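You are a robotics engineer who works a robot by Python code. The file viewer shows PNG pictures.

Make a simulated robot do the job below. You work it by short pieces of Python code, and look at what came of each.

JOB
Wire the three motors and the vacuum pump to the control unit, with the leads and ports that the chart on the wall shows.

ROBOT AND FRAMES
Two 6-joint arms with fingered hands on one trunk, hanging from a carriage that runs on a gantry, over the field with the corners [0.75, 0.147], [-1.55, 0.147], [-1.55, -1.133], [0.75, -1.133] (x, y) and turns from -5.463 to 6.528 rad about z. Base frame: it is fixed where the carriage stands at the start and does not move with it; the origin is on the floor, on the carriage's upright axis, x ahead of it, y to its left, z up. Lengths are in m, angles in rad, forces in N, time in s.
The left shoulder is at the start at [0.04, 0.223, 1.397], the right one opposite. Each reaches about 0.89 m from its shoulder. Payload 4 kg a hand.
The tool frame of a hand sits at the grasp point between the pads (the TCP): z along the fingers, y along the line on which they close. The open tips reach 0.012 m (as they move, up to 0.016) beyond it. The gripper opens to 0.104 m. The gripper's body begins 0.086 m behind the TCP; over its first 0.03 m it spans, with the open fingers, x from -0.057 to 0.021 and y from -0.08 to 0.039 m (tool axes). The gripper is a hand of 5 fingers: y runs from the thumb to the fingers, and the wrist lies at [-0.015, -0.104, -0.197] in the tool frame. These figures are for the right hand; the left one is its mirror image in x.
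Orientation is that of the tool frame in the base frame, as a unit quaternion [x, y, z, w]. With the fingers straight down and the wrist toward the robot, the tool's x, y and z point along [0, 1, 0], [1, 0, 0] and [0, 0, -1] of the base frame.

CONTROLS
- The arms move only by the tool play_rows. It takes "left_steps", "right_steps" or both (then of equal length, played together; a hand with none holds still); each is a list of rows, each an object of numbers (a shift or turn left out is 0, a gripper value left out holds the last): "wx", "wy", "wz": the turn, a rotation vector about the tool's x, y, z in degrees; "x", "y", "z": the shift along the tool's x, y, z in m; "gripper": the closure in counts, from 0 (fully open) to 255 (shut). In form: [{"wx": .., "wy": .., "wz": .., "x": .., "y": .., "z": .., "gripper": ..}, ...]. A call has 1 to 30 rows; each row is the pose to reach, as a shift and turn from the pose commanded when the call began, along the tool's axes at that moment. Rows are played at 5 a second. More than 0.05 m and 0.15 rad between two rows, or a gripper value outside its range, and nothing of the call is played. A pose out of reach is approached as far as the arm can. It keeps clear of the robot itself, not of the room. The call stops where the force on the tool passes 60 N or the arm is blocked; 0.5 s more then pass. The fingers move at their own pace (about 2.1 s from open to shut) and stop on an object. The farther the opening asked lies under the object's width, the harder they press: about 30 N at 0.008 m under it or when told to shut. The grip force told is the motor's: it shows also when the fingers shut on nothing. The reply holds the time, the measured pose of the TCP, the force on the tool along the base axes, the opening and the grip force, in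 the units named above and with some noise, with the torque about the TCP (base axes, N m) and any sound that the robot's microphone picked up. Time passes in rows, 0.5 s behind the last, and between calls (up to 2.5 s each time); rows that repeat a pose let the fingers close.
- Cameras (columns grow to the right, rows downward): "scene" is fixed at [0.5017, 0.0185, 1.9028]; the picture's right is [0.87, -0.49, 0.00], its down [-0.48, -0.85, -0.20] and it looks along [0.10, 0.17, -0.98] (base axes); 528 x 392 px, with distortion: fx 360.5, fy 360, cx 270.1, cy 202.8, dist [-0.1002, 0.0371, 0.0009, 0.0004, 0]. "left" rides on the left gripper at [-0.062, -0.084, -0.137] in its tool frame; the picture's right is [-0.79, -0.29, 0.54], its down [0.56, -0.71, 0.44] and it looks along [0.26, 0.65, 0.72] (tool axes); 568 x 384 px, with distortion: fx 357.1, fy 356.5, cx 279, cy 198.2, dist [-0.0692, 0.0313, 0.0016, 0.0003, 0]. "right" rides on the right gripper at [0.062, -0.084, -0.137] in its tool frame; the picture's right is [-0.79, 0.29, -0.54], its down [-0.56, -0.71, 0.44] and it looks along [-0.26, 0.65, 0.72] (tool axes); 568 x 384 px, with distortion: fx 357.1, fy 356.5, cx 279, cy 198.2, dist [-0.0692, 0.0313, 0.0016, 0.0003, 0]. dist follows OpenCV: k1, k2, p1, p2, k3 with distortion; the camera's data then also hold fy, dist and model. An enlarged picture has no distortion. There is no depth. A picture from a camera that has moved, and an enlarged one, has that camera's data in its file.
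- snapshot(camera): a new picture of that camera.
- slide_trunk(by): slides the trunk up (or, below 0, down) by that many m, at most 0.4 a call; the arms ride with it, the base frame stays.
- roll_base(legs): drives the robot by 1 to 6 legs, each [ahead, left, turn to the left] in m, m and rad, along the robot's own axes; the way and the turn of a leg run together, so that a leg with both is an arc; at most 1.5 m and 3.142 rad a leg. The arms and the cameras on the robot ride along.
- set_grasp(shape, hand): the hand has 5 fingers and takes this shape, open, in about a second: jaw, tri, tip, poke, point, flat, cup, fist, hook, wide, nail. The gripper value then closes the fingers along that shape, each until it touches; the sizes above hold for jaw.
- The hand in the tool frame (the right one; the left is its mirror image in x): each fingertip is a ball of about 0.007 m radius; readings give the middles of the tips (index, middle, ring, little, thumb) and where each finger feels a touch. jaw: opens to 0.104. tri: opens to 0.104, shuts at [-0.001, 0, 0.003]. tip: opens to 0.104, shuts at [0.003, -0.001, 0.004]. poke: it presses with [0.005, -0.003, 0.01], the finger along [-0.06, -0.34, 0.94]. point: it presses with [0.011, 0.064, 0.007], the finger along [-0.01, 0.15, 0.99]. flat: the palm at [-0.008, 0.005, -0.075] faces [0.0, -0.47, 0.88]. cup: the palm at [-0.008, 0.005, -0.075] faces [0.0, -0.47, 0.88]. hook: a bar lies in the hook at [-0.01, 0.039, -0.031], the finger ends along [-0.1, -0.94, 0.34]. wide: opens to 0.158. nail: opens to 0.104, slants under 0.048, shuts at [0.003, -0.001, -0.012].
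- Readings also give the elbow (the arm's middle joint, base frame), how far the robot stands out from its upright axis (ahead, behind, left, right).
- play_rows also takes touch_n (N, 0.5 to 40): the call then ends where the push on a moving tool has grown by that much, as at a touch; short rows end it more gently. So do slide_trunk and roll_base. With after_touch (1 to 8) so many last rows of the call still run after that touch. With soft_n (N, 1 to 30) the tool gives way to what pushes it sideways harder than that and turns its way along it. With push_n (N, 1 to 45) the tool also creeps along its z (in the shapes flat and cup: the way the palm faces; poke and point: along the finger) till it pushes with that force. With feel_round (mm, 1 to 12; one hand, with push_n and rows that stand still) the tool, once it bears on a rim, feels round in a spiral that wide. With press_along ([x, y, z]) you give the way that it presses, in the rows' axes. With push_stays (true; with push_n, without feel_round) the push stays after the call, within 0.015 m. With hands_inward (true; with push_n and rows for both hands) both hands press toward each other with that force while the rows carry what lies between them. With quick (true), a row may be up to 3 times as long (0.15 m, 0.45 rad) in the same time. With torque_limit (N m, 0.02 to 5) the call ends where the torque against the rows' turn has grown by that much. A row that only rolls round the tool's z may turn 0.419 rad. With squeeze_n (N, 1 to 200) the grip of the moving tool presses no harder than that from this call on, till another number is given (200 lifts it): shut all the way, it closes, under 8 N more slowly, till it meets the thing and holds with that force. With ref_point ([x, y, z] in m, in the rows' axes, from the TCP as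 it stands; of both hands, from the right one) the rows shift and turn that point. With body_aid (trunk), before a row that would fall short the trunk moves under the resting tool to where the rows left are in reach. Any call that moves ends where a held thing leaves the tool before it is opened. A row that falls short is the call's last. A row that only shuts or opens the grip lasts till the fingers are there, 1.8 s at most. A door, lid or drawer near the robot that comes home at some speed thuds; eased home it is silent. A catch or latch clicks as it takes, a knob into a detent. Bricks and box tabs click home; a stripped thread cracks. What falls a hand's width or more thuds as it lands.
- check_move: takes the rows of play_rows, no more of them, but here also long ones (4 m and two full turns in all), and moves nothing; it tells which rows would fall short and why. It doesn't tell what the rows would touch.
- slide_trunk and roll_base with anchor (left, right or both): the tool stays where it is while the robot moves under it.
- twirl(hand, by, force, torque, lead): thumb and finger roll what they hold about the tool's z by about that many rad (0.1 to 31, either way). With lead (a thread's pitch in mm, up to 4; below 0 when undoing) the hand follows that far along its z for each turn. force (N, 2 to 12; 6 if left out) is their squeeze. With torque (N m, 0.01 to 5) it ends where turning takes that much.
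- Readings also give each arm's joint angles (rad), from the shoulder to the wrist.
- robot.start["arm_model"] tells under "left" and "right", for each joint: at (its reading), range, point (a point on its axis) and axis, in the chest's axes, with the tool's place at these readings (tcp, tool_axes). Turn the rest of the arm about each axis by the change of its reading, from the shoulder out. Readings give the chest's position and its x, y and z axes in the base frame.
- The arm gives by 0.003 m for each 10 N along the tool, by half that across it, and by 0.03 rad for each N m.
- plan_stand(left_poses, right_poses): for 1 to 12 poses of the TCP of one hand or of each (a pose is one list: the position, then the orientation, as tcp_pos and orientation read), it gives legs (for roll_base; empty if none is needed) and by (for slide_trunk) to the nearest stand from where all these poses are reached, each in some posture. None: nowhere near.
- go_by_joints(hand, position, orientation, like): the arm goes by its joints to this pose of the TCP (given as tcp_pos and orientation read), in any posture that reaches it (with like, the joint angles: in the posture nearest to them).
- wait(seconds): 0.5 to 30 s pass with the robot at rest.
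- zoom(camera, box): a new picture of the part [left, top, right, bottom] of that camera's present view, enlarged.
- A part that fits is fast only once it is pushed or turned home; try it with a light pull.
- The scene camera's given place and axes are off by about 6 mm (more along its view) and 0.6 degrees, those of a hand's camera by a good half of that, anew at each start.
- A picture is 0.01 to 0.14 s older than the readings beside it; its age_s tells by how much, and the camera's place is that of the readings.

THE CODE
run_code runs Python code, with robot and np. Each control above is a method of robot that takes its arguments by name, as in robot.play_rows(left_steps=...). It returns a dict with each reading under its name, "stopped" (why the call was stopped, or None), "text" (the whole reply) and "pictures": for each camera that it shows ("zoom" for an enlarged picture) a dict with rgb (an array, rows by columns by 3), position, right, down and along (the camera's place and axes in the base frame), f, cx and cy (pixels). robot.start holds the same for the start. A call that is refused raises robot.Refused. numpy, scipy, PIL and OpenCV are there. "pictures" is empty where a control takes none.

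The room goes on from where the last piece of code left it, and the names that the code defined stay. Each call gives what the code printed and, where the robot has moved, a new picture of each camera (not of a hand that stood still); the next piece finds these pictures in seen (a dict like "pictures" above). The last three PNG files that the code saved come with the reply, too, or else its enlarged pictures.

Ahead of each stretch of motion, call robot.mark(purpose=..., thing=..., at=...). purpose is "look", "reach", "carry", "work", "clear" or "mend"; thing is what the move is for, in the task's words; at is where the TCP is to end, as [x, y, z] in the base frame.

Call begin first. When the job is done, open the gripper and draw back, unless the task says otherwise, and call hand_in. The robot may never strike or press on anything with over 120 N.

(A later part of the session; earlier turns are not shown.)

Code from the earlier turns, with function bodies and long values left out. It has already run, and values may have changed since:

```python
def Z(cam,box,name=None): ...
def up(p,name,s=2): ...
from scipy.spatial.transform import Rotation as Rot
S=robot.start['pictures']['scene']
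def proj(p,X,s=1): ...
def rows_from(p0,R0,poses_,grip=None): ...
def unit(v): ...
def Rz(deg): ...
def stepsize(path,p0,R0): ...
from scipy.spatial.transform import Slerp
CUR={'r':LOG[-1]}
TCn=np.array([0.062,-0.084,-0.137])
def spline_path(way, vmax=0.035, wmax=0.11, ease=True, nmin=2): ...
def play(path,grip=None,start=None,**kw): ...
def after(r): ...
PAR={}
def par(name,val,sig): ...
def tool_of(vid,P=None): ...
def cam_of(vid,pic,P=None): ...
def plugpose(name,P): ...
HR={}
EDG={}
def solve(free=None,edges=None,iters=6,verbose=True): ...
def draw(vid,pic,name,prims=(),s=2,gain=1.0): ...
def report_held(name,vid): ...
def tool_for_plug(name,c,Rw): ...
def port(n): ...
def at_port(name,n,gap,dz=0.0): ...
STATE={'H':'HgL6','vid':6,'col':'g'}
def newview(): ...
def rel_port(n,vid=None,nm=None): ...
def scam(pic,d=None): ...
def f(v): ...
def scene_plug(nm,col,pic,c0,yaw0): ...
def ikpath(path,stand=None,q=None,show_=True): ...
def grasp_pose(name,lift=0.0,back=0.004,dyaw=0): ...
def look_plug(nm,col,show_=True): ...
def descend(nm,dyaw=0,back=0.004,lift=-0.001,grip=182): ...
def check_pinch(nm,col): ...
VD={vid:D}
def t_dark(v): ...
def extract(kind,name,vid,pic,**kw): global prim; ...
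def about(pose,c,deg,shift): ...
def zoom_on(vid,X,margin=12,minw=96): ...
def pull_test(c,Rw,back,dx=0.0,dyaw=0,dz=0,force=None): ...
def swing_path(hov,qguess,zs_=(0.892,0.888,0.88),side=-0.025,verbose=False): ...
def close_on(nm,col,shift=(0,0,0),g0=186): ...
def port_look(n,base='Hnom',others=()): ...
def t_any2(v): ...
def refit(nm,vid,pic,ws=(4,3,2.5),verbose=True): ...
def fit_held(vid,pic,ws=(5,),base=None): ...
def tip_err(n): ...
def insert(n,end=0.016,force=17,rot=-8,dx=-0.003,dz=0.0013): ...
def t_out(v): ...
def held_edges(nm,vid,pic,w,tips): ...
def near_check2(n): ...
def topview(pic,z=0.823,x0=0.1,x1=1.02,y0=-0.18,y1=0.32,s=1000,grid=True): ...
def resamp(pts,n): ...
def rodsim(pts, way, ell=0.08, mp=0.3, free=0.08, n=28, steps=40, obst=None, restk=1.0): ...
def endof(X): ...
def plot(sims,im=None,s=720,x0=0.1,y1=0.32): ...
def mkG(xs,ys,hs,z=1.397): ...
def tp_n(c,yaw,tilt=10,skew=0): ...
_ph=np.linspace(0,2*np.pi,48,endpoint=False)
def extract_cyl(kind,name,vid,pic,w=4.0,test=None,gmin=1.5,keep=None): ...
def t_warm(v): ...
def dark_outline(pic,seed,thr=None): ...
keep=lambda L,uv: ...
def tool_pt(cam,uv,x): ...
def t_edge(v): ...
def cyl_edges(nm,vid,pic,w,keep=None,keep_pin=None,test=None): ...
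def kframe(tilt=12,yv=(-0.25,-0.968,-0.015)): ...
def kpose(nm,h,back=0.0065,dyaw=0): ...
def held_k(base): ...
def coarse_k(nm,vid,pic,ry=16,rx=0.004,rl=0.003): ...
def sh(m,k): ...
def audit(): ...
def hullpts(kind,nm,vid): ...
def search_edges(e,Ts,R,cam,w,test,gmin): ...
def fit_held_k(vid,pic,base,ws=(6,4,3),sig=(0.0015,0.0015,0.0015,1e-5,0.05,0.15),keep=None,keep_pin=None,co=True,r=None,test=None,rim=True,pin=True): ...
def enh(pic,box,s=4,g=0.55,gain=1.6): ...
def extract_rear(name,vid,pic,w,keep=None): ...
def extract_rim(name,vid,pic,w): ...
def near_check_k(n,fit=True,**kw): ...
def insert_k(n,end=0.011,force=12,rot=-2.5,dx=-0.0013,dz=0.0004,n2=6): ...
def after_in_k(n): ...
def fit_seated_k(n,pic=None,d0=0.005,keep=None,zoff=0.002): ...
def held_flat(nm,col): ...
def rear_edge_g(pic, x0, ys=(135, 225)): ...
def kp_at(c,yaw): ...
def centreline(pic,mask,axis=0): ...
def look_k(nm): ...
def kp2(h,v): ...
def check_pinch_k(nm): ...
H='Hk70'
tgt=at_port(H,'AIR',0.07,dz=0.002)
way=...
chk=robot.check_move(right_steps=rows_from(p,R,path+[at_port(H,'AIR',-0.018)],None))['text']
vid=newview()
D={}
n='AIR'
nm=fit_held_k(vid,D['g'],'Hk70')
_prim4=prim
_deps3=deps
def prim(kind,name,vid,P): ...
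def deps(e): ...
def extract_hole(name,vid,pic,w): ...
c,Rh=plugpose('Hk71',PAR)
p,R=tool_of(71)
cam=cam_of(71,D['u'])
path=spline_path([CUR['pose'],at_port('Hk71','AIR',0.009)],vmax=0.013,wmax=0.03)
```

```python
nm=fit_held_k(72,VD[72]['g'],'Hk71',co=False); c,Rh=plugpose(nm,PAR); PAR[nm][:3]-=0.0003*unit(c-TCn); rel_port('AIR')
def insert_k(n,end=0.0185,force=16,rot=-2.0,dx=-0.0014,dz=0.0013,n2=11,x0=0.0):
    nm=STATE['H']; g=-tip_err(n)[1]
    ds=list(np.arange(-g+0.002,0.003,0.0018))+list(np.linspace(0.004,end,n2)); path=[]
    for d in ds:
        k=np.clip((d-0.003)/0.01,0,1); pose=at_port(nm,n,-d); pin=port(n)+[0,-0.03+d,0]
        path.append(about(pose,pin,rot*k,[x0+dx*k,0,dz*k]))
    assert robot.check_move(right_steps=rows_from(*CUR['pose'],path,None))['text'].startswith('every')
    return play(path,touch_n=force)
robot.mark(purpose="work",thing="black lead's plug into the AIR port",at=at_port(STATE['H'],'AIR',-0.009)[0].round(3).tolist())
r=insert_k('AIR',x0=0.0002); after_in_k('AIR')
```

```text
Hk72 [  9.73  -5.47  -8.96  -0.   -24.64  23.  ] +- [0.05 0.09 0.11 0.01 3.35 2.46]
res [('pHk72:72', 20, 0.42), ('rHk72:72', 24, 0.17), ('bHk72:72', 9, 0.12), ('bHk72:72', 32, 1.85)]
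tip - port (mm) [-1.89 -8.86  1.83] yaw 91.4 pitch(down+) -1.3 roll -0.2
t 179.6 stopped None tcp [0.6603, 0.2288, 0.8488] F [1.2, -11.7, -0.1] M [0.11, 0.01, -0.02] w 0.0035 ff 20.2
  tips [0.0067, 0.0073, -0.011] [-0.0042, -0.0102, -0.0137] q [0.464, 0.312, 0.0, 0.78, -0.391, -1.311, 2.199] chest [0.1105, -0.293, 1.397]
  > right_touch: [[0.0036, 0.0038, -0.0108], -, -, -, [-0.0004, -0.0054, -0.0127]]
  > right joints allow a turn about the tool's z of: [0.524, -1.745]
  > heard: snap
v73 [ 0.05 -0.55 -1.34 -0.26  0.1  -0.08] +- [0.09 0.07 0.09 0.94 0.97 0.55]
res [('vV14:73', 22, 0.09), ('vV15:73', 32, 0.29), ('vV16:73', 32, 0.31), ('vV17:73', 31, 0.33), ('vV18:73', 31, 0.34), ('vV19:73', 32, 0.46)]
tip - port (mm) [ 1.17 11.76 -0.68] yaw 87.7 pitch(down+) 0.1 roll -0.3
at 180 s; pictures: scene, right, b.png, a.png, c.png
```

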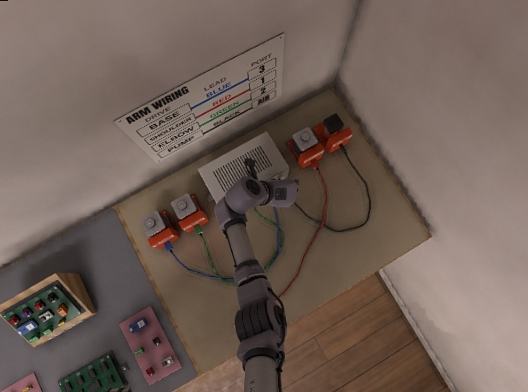

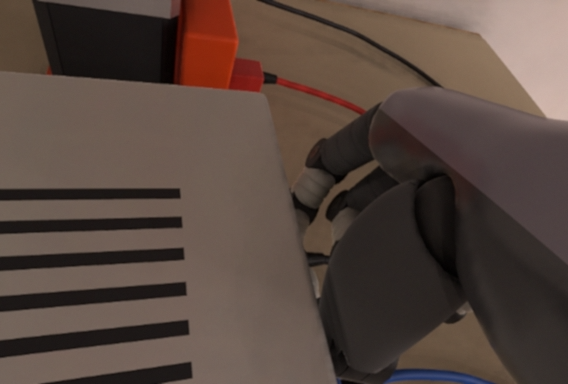

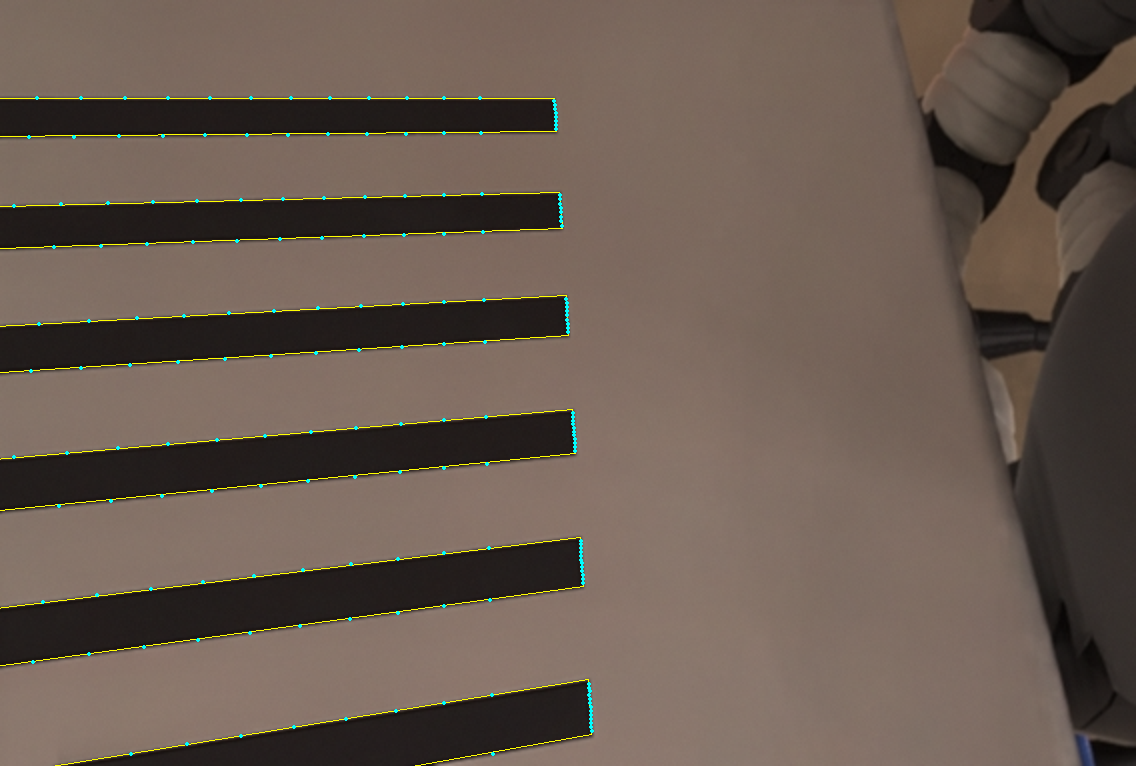

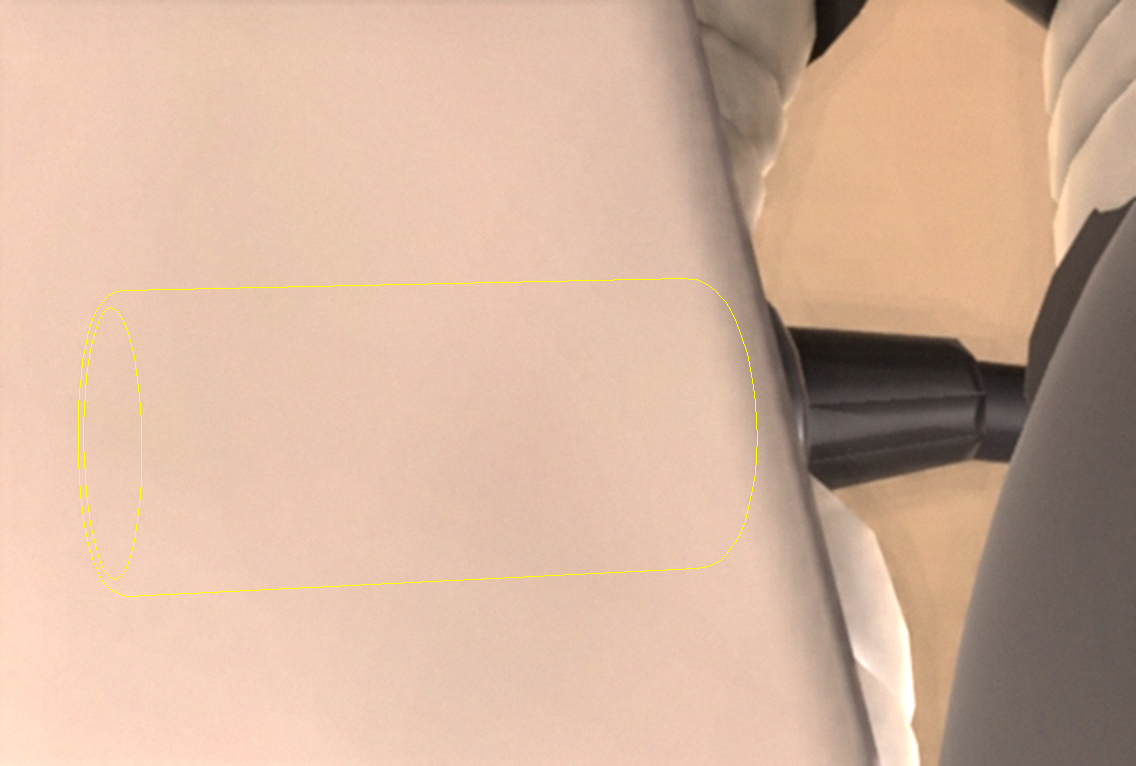

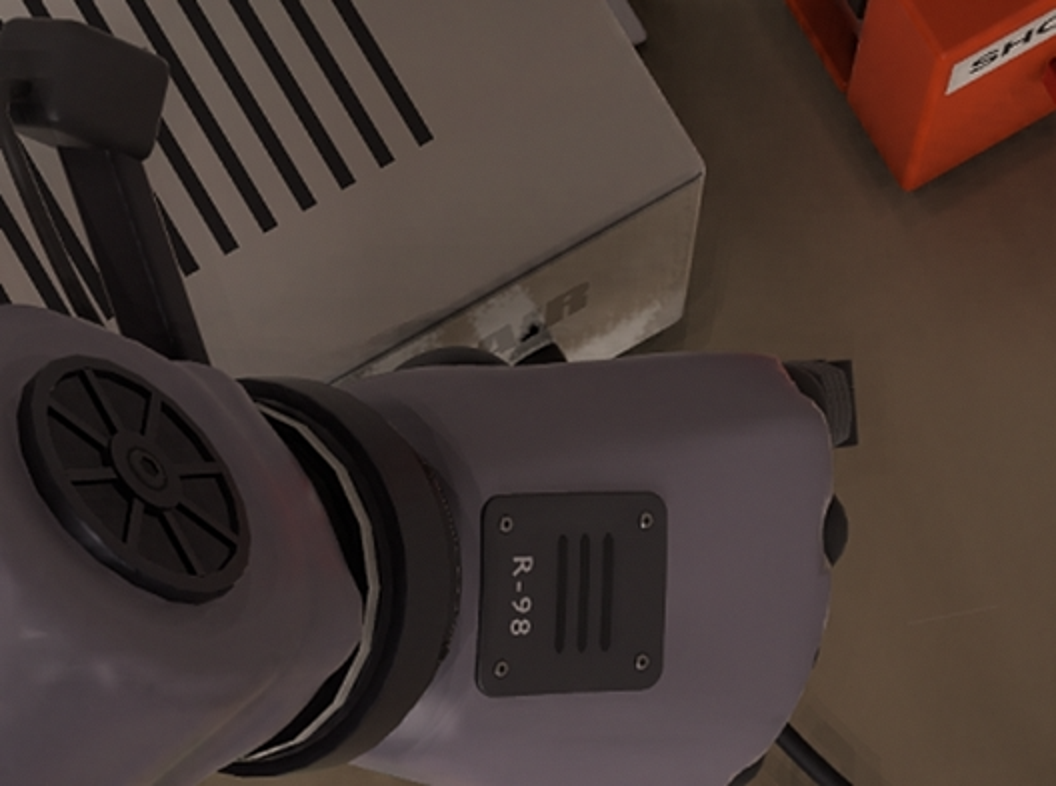

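```python
c=port('AIR')+[0,-0.0135,0]; Rw=Rz(90)
r=pull_test(c+[0,-0.003,0],Rw,0.0106,dx=0.0008,dyaw=3,dz=-0.0004)
after_in_k('AIR'); c,Rw=fit_seated_k('AIR',d0=0.0085,zoff=0.0025)
```

```text
t 181.5 stopped None tcp [0.6592, 0.224, 0.8485] F [-2.5, 2.0, -0.8] M [-0.04, -0.02, 0.0] w 0.004 ff 20.0
  tips [0.0067, 0.0073, -0.011] [-0.0006, -0.0117, -0.0129] q [0.408, 0.325, 0.0, 0.869, -0.37, -1.309, 2.142] chest [0.1097, -0.2921, 1.3962]
  > right_touch: [[0.0039, 0.0027, -0.009], -, -, -, [0.0006, -0.0079, -0.0102]]
  > right joints allow a turn about the tool's z of: [0.698, -1.745]
v74 [ 0.3   0.66  0.07 -0.2   0.11  0.26] +- [0.09 0.07 0.09 0.93 0.96 0.57]
res [('vV14:74', 31, 0.11), ('vV15:74', 32, 0.3), ('vV16:74', 32, 0.31), ('vV17:74', 32, 0.32), ('vV18:74', 32, 0.31), ('vV19:74', 33, 0.27)]
tip - port (mm) [-1.38  8.74  0.72] yaw 91.2 pitch(down+) -0.0 roll -0.2
Hs74 [ 10.01  -5.56  -7.6   -0.   -54.31 -50.26] +- [ 0.22  0.32  0.41  0.01 25.38 29.64]
res [('bHs74:74', 9, 0.3), ('bHs74:74', 2, 0.36)]
tip - port (mm) [0.45 9.25 0.43] yaw 87.1 pitch(down+) -3.1 roll 0.1
tips in plug frame [array([-0.0088, -0.0102,  0.0022]), array([-0.0082,  0.0102,  0.0028])]
at 182 s; pictures: scene, right, b.png, c.png, a.png
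```

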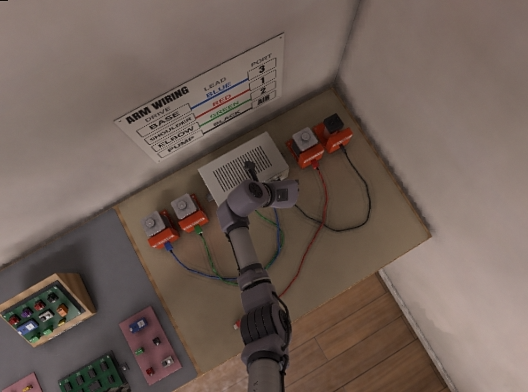

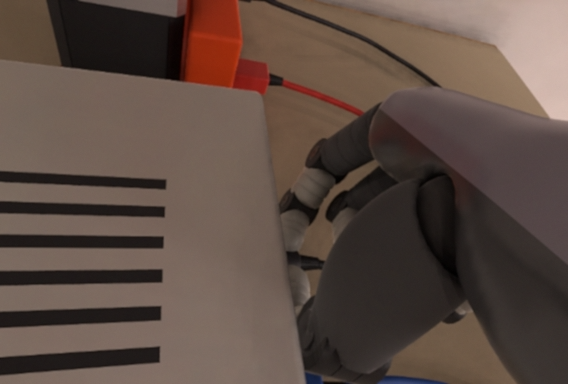

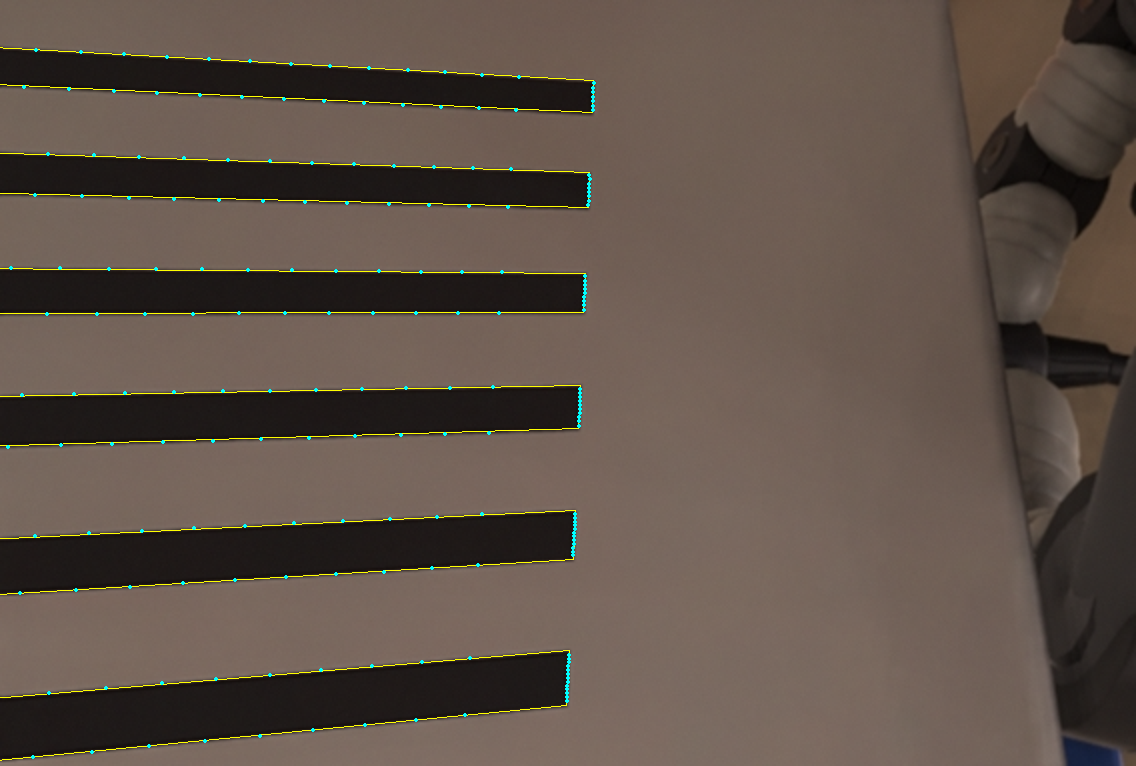

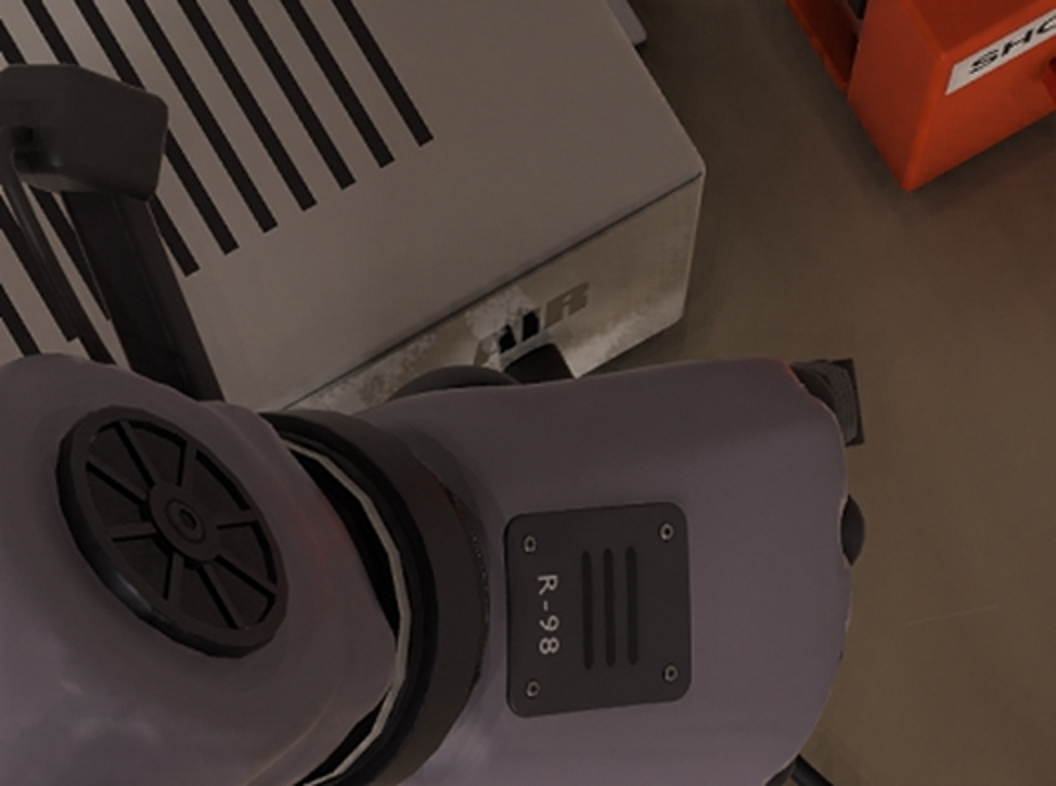

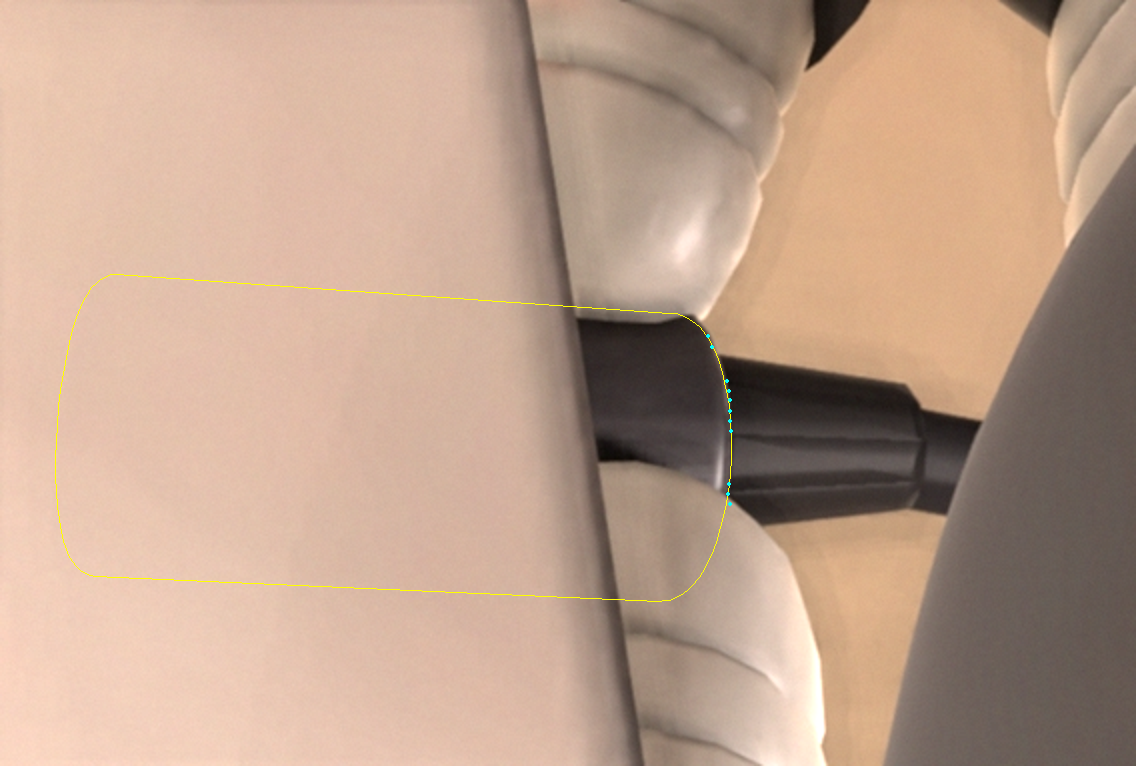

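```python
CUR['pose']=tool_of(74); p,R=CUR['pose']
w1=about((p,R),p,14,np.array([-0.008,-0.05,0.04]))
robot.mark(purpose="clear",thing="black lead's plug in the AIR port",at=w1[0].round(3).tolist())
path=[(p+[-0.0005,0.0005,0],R),(p+[-0.0005,-0.0005,0.003],R),(p+[-0.0005,-0.004,0.015],R),about((p,R),p,3,np.array([-0.001,-0.014,0.029])),about((p,R),p,9,np.array([-0.004,-0.032,0.037])),w1]
r=play(path,202)
robot.mark(purpose="reach",thing="red lead's left plug",at=[0.356,-0.062,0.833])
r=robot.set_grasp(shape='tip',hand='right'); after(r)
zq=Z('scene',[212,302,272,347]); up(zq,'a.png')
u,v=proj(scam(S),port('AIR'))[0]; up(Z('scene',[int(u-45),int(v-22),int(u+21),int(v+27)]),'b.png')
```

```text
t 184.4 stopped None tcp [0.6515, 0.1756, 0.8896] F [0.8, -0.3, 0.1] M [-0.05, 0.02, 0.03] w 0.0234 ff 0.0
  tips [0.0081, 0.0176, -0.0124] [0.0003, -0.0196, -0.0127] q [0.091, 0.429, 0.0, 1.401, -0.223, -1.408, 1.943] chest [0.1099, -0.2922, 1.3962]
  > right joints allow a turn about the tool's z of: [1.396, -1.571]
t 185.3 stopped None tcp [0.6519, 0.1755, 0.8893] F [-0.6, -0.6, -0.3] M [-0.02, 0.02, 0.01] w 0.0959 ff 0.1
  tips [0.0103, 0.0541, 0.0048] [-0.0006, -0.0572, 0.0022] q [0.093, 0.429, 0.0, 1.4, -0.223, -1.408, 1.943] chest [0.1099, -0.2924, 1.3962]
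at 186 s; pictures: scene, right, a.png, b.png
```

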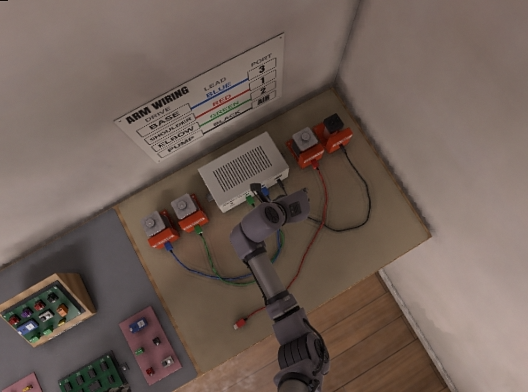

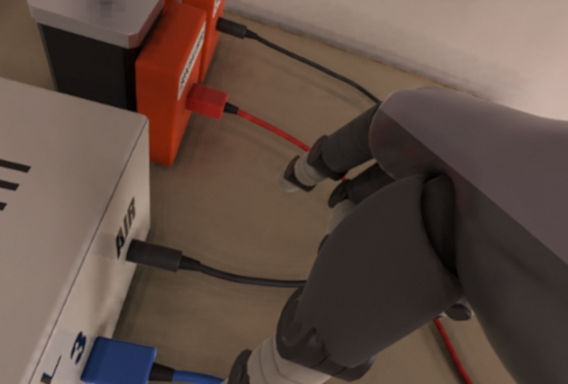

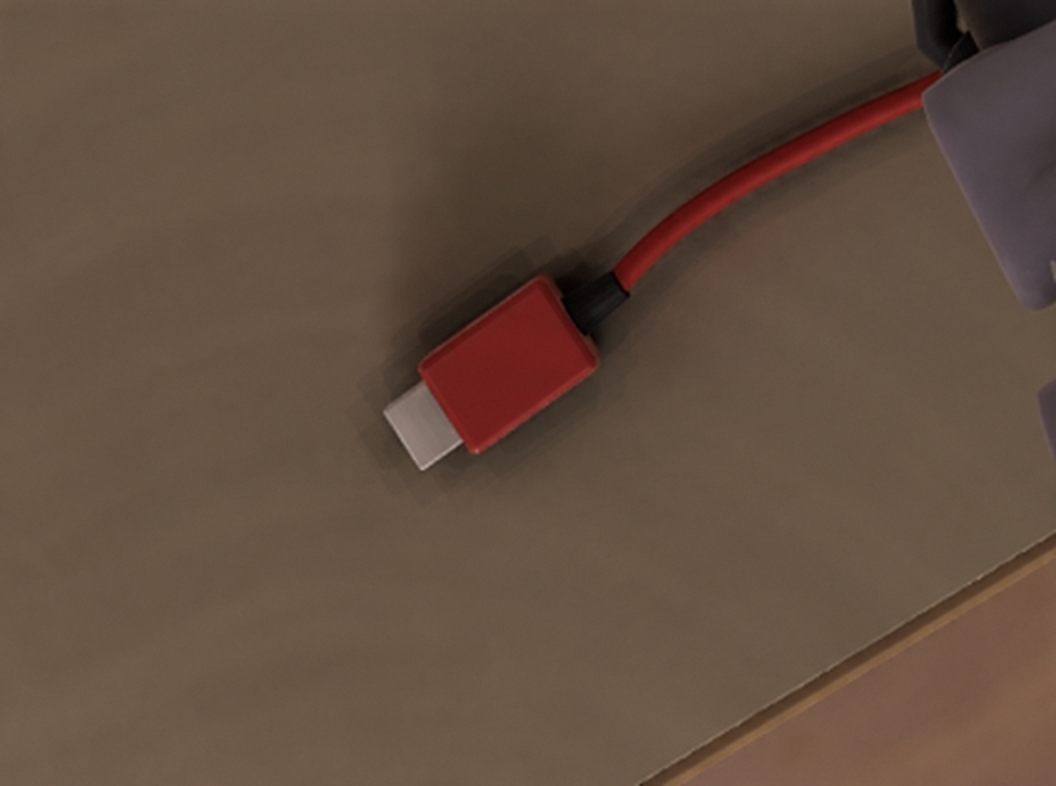

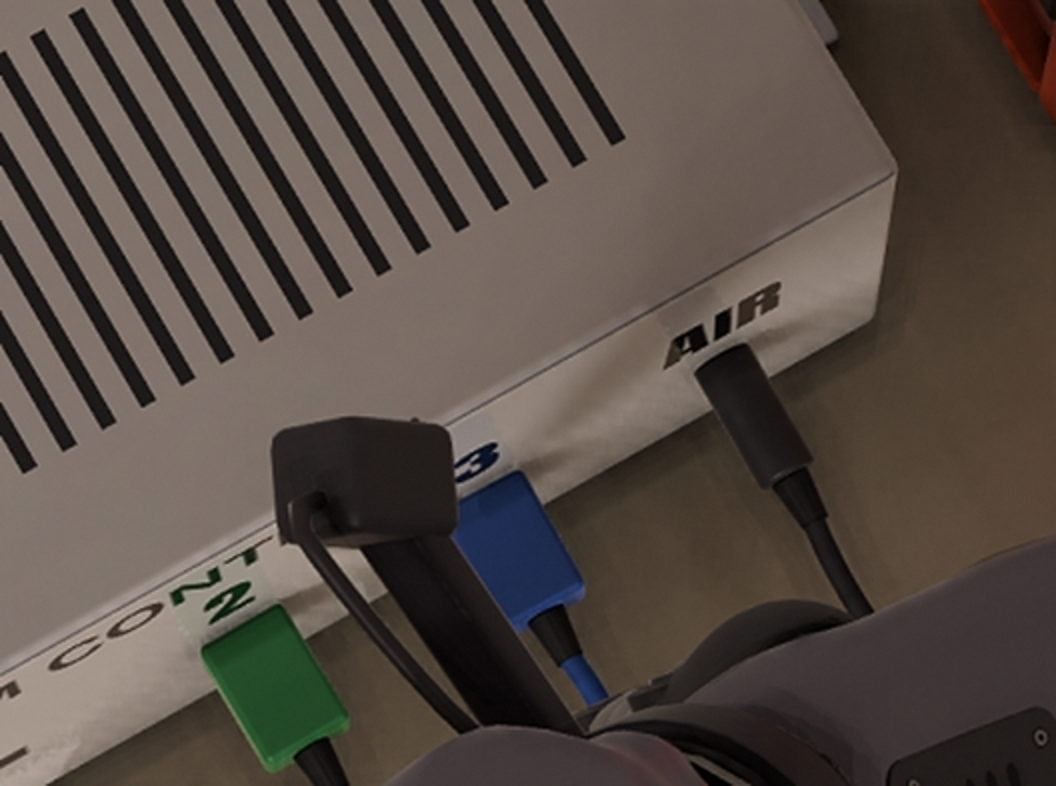

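```python
scene_plug('TrL','r',zq,[0.352,-0.062],185)
hov=grasp_pose('TrL',0.036,0.0045,-2); p,R=CUR['pose']
sl=Slerp([0,1],Rot.from_matrix([R,hov[1]]))
way=[(np.array([0.56,0.105,0.889]),sl(0.33).as_matrix()),(np.array([0.445,0.005,0.882]),sl(0.72).as_matrix()),hov]
path=spline_path([(p,R)]+way,vmax=0.034,wmax=0.13); print(len(path),stepsize(path,p,R)); ikpath(path+[grasp_pose('TrL',0,0.0045,0)])
chk=robot.check_move(right_steps=rows_from(p,R,path+[grasp_pose('TrL',0,0.0045,0)],None))['text']; print(chk[:150])
if chk.startswith('every'):
    r=play(path,184); look_plug('TrL','r')
```

```text
TrL [ 0.3541 -0.0625] 184.7 0.41
15 (np.float64(0.031), 0.1265)
ik: min margin 0.28 min sv 0.101 max err 0.0000 end q [-0.8   0.1   0.    2.11  0.16 -0.65  0.28]
every row is in reach
right fingertips at the last pose, as now bent (base frame): [[0.36, -0.01, 0.83], [0.384, -0.071, 0.876], [0.401, -0.076, 0.88]
t 189.0 stopped None tcp [0.3646, -0.065, 0.8674] F [-0.5, -0.1, 0.2] M [0.02, 0.03, 0.0] w 0.0279 ff 0.0
  tips [0.0071, 0.0203, 0.003] [0.0005, -0.0211, 0.0029] q [-0.85, 0.103, 0.0, 2.229, 0.115, -0.703, 0.347] chest [0.11, -0.2923, 1.3962]
  > right joints allow a turn about the tool's z of: [0.349, -2.618]
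TrL [ 354.25  -62.51 3223.06   16.74    9.24   -0.01] +- [ 0.02  0.07  3.79 12.24  8.82  0.15]
res [('bTrL:75', 84, 0.51), ('tTrL:75', 82, 0.1)]
yaw 184.66755852265206
at 189 s; pictures: scene, right, a.png
```

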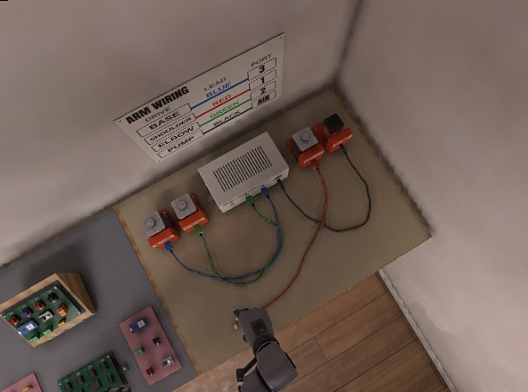

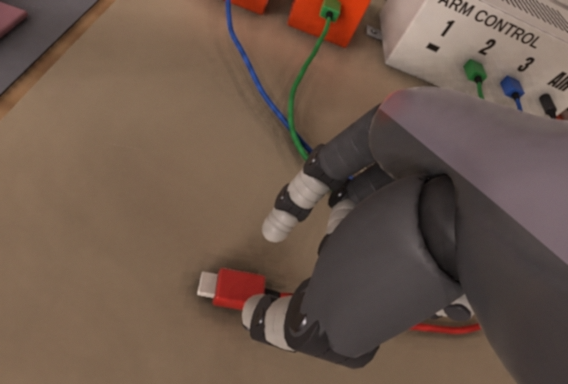

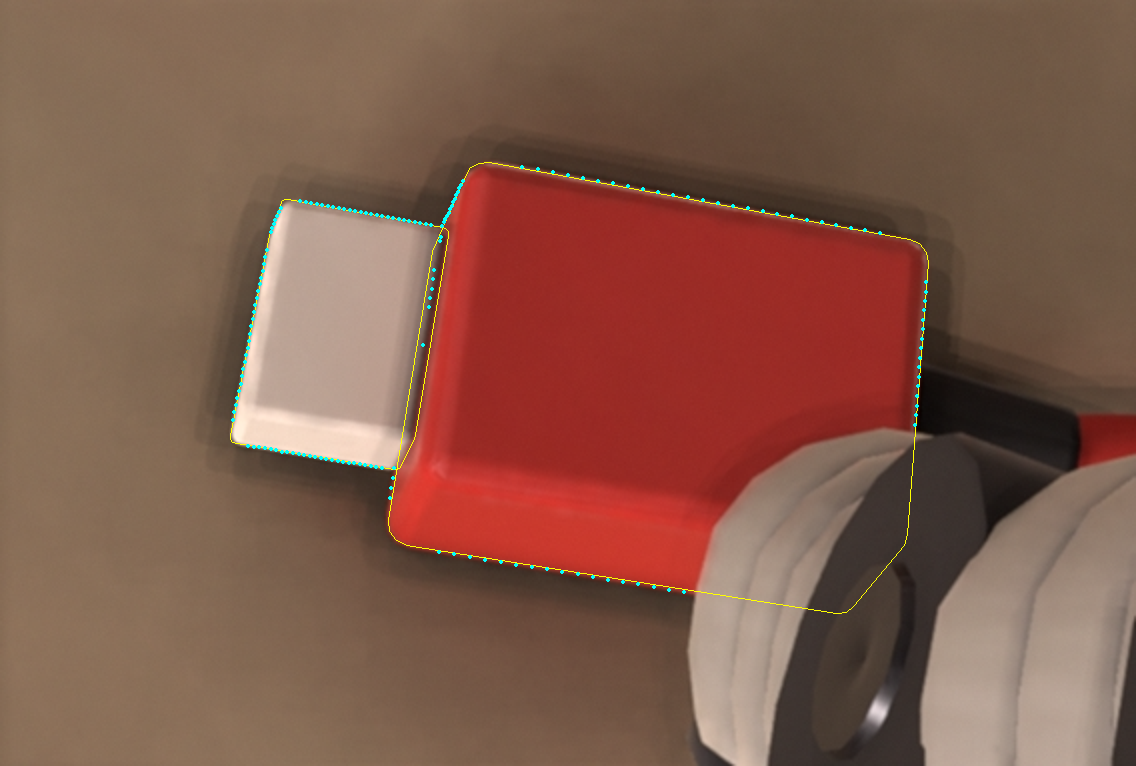

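```python
r=descend('TrL',dyaw=0,back=0.005,lift=0.0,grip=184)
mid,Rp=check_pinch('TrL','r'); print(mid)
vid=STATE['vid']; pic=CUR['D']['g']; c,Rp=plugpose('TrL',PAR); p,R=tool_of(vid)
HR['Hq']=R.T@Rp; par('Hq',np.r_[R.T@(c-p),0,0,0],[0.003]*3+[0.005,0.005,0.05])
for w in(4,3,2.5):
    extract('body','Hq',vid,pic,w=w,test=t_any2,gmin=1.0); extract('tip','Hq',vid,pic,w=w,test=t_any2,gmin=1.5); solve(free=['Hq'],iters=4,verbose=False)
report_held('Hq',vid)
for k in [k for k,e in EDG.items() if e['name']=='Hq']: del EDG[k]
```

```text
ik: min margin 0.33 min sv 0.112 max err 0.0001 end q [-0.8   0.1   0.    2.11  0.16 -0.64  0.28]
t 190.1 stopped None tcp [0.3604, -0.0628, 0.832] F [0.4, 0.7, 0.2] M [-0.01, 0.02, 0.0] w 0.0279 ff 0.0
  tips [0.0071, 0.0203, 0.003] [0.0005, -0.0211, 0.0029] q [-0.798, 0.098, 0.0, 2.108, 0.166, -0.648, 0.272] chest [0.11, -0.2924, 1.3962]
  > right joints allow a turn about the tool's z of: [0.524, -2.618]
plug moved by [-1.3 -0.3] tips in plug frame [array([-0.0061, -0.0204,  0.0047]), array([-0.0029,  0.0213,  0.0032])] thumb corner above table 0.5 mm
[-0.0045  0.0004  0.004 ]
plug centre [ 0.3529 -0.063   0.8277] yaw,pitch(down+),roll [-175.38   -0.09    1.1 ] tip [ 0.331  -0.0648  0.8277]
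 tips in plug frame [array([-0.0061, -0.0207,  0.0043]), array([-0.003 ,  0.0211,  0.0029])] touch []
at 190 s; pictures: scene, right, a.png
```

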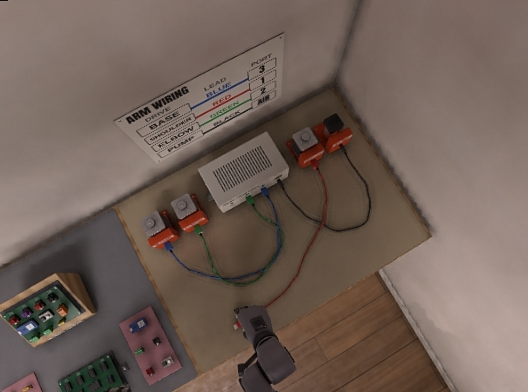

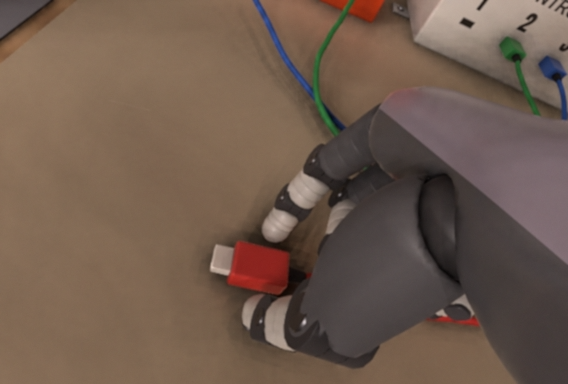

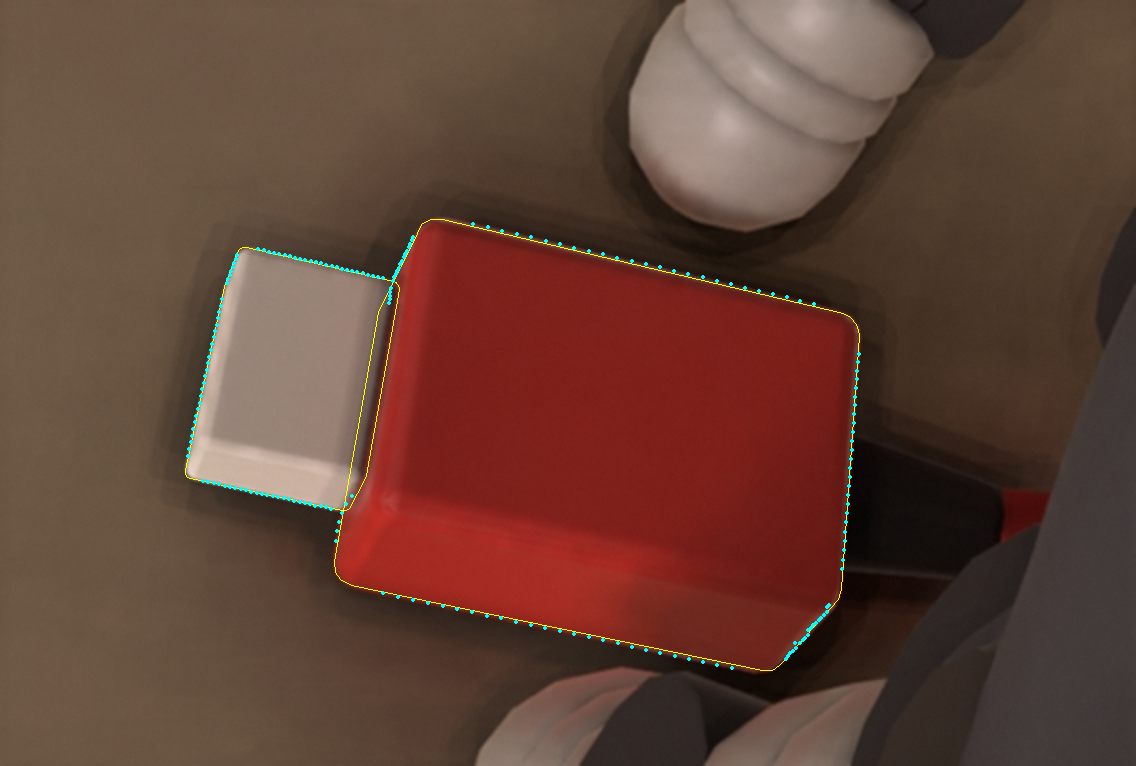

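```python
p,R=CUR['pose']; t1=(p+Rp@np.array([-0.0006,-0.0003,0.0001]),R)
r=play([t1,t1,t1],grip=[186,255,255]); held_flat('TrL','r')
```

```text
t 192.0 stopped None tcp [0.3604, -0.0625, 0.8325] F [-0.9, -0.7, -0.9] M [0.01, -0.02, -0.01] w 0.0134 ff 20.2
  tips [0.0054, 0.012, 0.0041] [-0.0031, -0.0131, 0.0024] q [-0.796, 0.098, 0.0, 2.11, 0.166, -0.649, 0.274] chest [0.1099, -0.2924, 1.3962]
  > right_mean force: [-0.04, -0.12, 0.16]
  > right_touch: [[0.005, 0.0084, 0.0028], -, -, -, [-0.001, -0.009, 0.0016]]
  > right joints allow a turn about the tool's z of: [0.524, -2.618]
plug centre [ 0.3552 -0.0636  0.8289] yaw,pitch(down+),roll [-162.88    0.36   -0.11] tip [ 0.3342 -0.0701  0.8287]
 tips in plug frame [array([-0.0061, -0.0125,  0.0018]), array([-0.0031,  0.0139,  0.002 ])] touch [array([-0.0053, -0.0089,  0.0031]), array([-0.0033,  0.0094,  0.0032])]
at 192 s; pictures: scene, right, a.png
```

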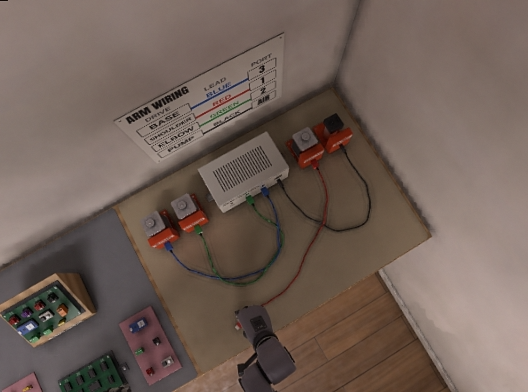

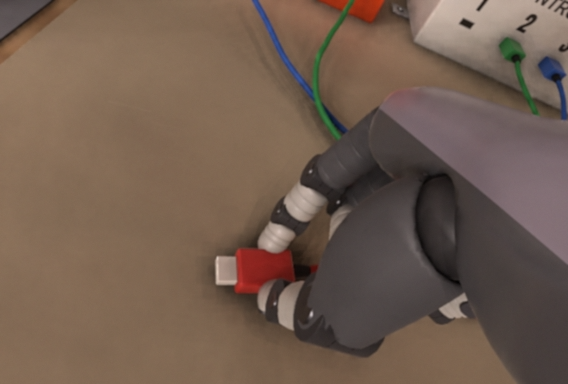

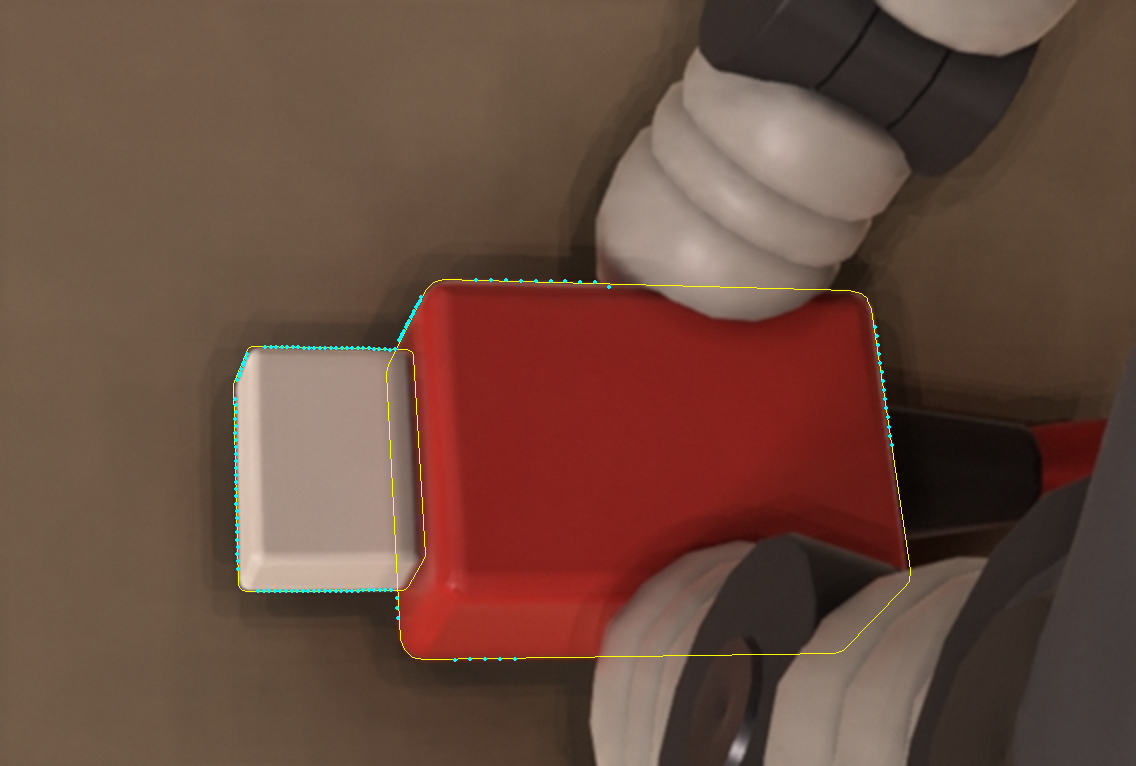

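```python
H=STATE['H']; p,R=CUR['pose']; tgt=about(at_port(H,'P1',0.055,dz=0.001),port('P1')+[0,-0.082,0],4,np.zeros(3))
way=[(p+[0,0.001,0.016],R,0.012),tool_for_plug(H,[0.375,-0.02,0.876],Rz(174))+(0.03,),tool_for_plug(H,[0.44,0.07,0.892],Rz(132))+(0.035,),tool_for_plug(H,[0.49,0.14,0.877],Rz(103))+(0.03,),tgt+(0.022,)]
path=spline_path([(p,R)]+way,wmax=0.125); print(len(path),stepsize(path,p,R)); ikpath(path); print(np.array([a for a,b in path]).round(3).T)
last=about(at_port(H,'P1',-0.02),port('P1'),-6,np.zeros(3)); ikpath([tgt,last])
chk=robot.check_move(right_steps=rows_from(p,R,path+[last],None))['text']; print(chk[:150])
if chk.startswith('every'):
    robot.mark(purpose="carry",thing="red lead's left plug to the control unit's port 1",at=at_port(H,'P1',0.002)[0].round(3).tolist())
    r=play(path); port_look('P1',base=H)
```

```text
19 (np.float64(0.0194), 0.1244)
ik: min margin 0.31 min sv 0.109 max err 0.0001 end q [ 0.12  0.05  0.    1.42 -0.61 -1.58  2.08]
[[ 0.362  0.362  0.363  0.368  0.375  0.382  0.39   0.4    0.411  0.422  0.434  0.445  0.456  0.467  0.478  0.487  0.493  0.498  0.502]
 [-0.062 -0.062 -0.058 -0.048 -0.034 -0.021 -0.008  0.006  0.02   0.035  0.05   0.066  0.081  0.097  0.112  0.126  0.14   0.152  0.163]
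 [ 0.841  0.849  0.857  0.867  0.875  0.881  0.885  0.889  0.892  0.895  0.896  0.897  0.895  0.892  0.888  0.884  0.879  0.873  0.866]]
ik: min margin 0.42 min sv 0.102 max err 0.0000 end q [ 0.43  0.04  0.    0.99 -0.61 -1.58  2.28]
every row is in reach
right fingertips at the last pose, as now bent (base frame): [[0.516, 0.238, 0.863], [0.487, 0.22, 0.915], [0.476, 0.206, 0.92],
t 196.3 stopped None tcp [0.5031, 0.1628, 0.8679] F [-0.2, -1.0, 0.7] M [0.05, 0.01, 0.0] w 0.0127 ff 20.2
  tips [0.007, 0.012, 0.0039] [-0.0001, -0.0141, 0.0029] q [0.119, 0.052, 0.0, 1.417, -0.609, -1.585, 2.082] chest [0.1099, -0.2925, 1.3962]
  > right_touch: [[0.0055, 0.008, 0.0043], -, -, -, [0.0015, -0.0089, 0.0027]]
  > right joints allow a turn about the tool's z of: [1.047, -4.887]
v78 [ 0.39  0.24 -0.61 -1.57  0.15  0.78] +- [0.08 0.02 0.09 0.7  0.9  0.59]
res [('bHr78:78', 43, 0.22), ('tHr78:78', 82, 0.1), ('hP1:78', 84, 0.11), ('vV7:78', 7, 0.15), ('vV8:78', 8, 0.1), ('vV9:78', 9, 0.03), ('vV10:78', 6, 0.09)]
plug centre [0.5048 0.1718 0.8619] yaw,pitch(down+),roll [83.07 -2.21 -2.75] tip [0.5075 0.1936 0.8628]
 tips in plug frame [array([-0.0041, -0.0131,  0.0029]), array([-0.0044,  0.014 ,  0.0041])] touch [array([-0.0045, -0.0088,  0.0025]), array([-0.0043,  0.0085,  0.0043])]
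tip - port (mm) [  4.36 -53.53   2.04] yaw 83.1 pitch(down+) -2.2 roll -2.8
at 196 s; pictures: scene, right, a.png, b.png
```

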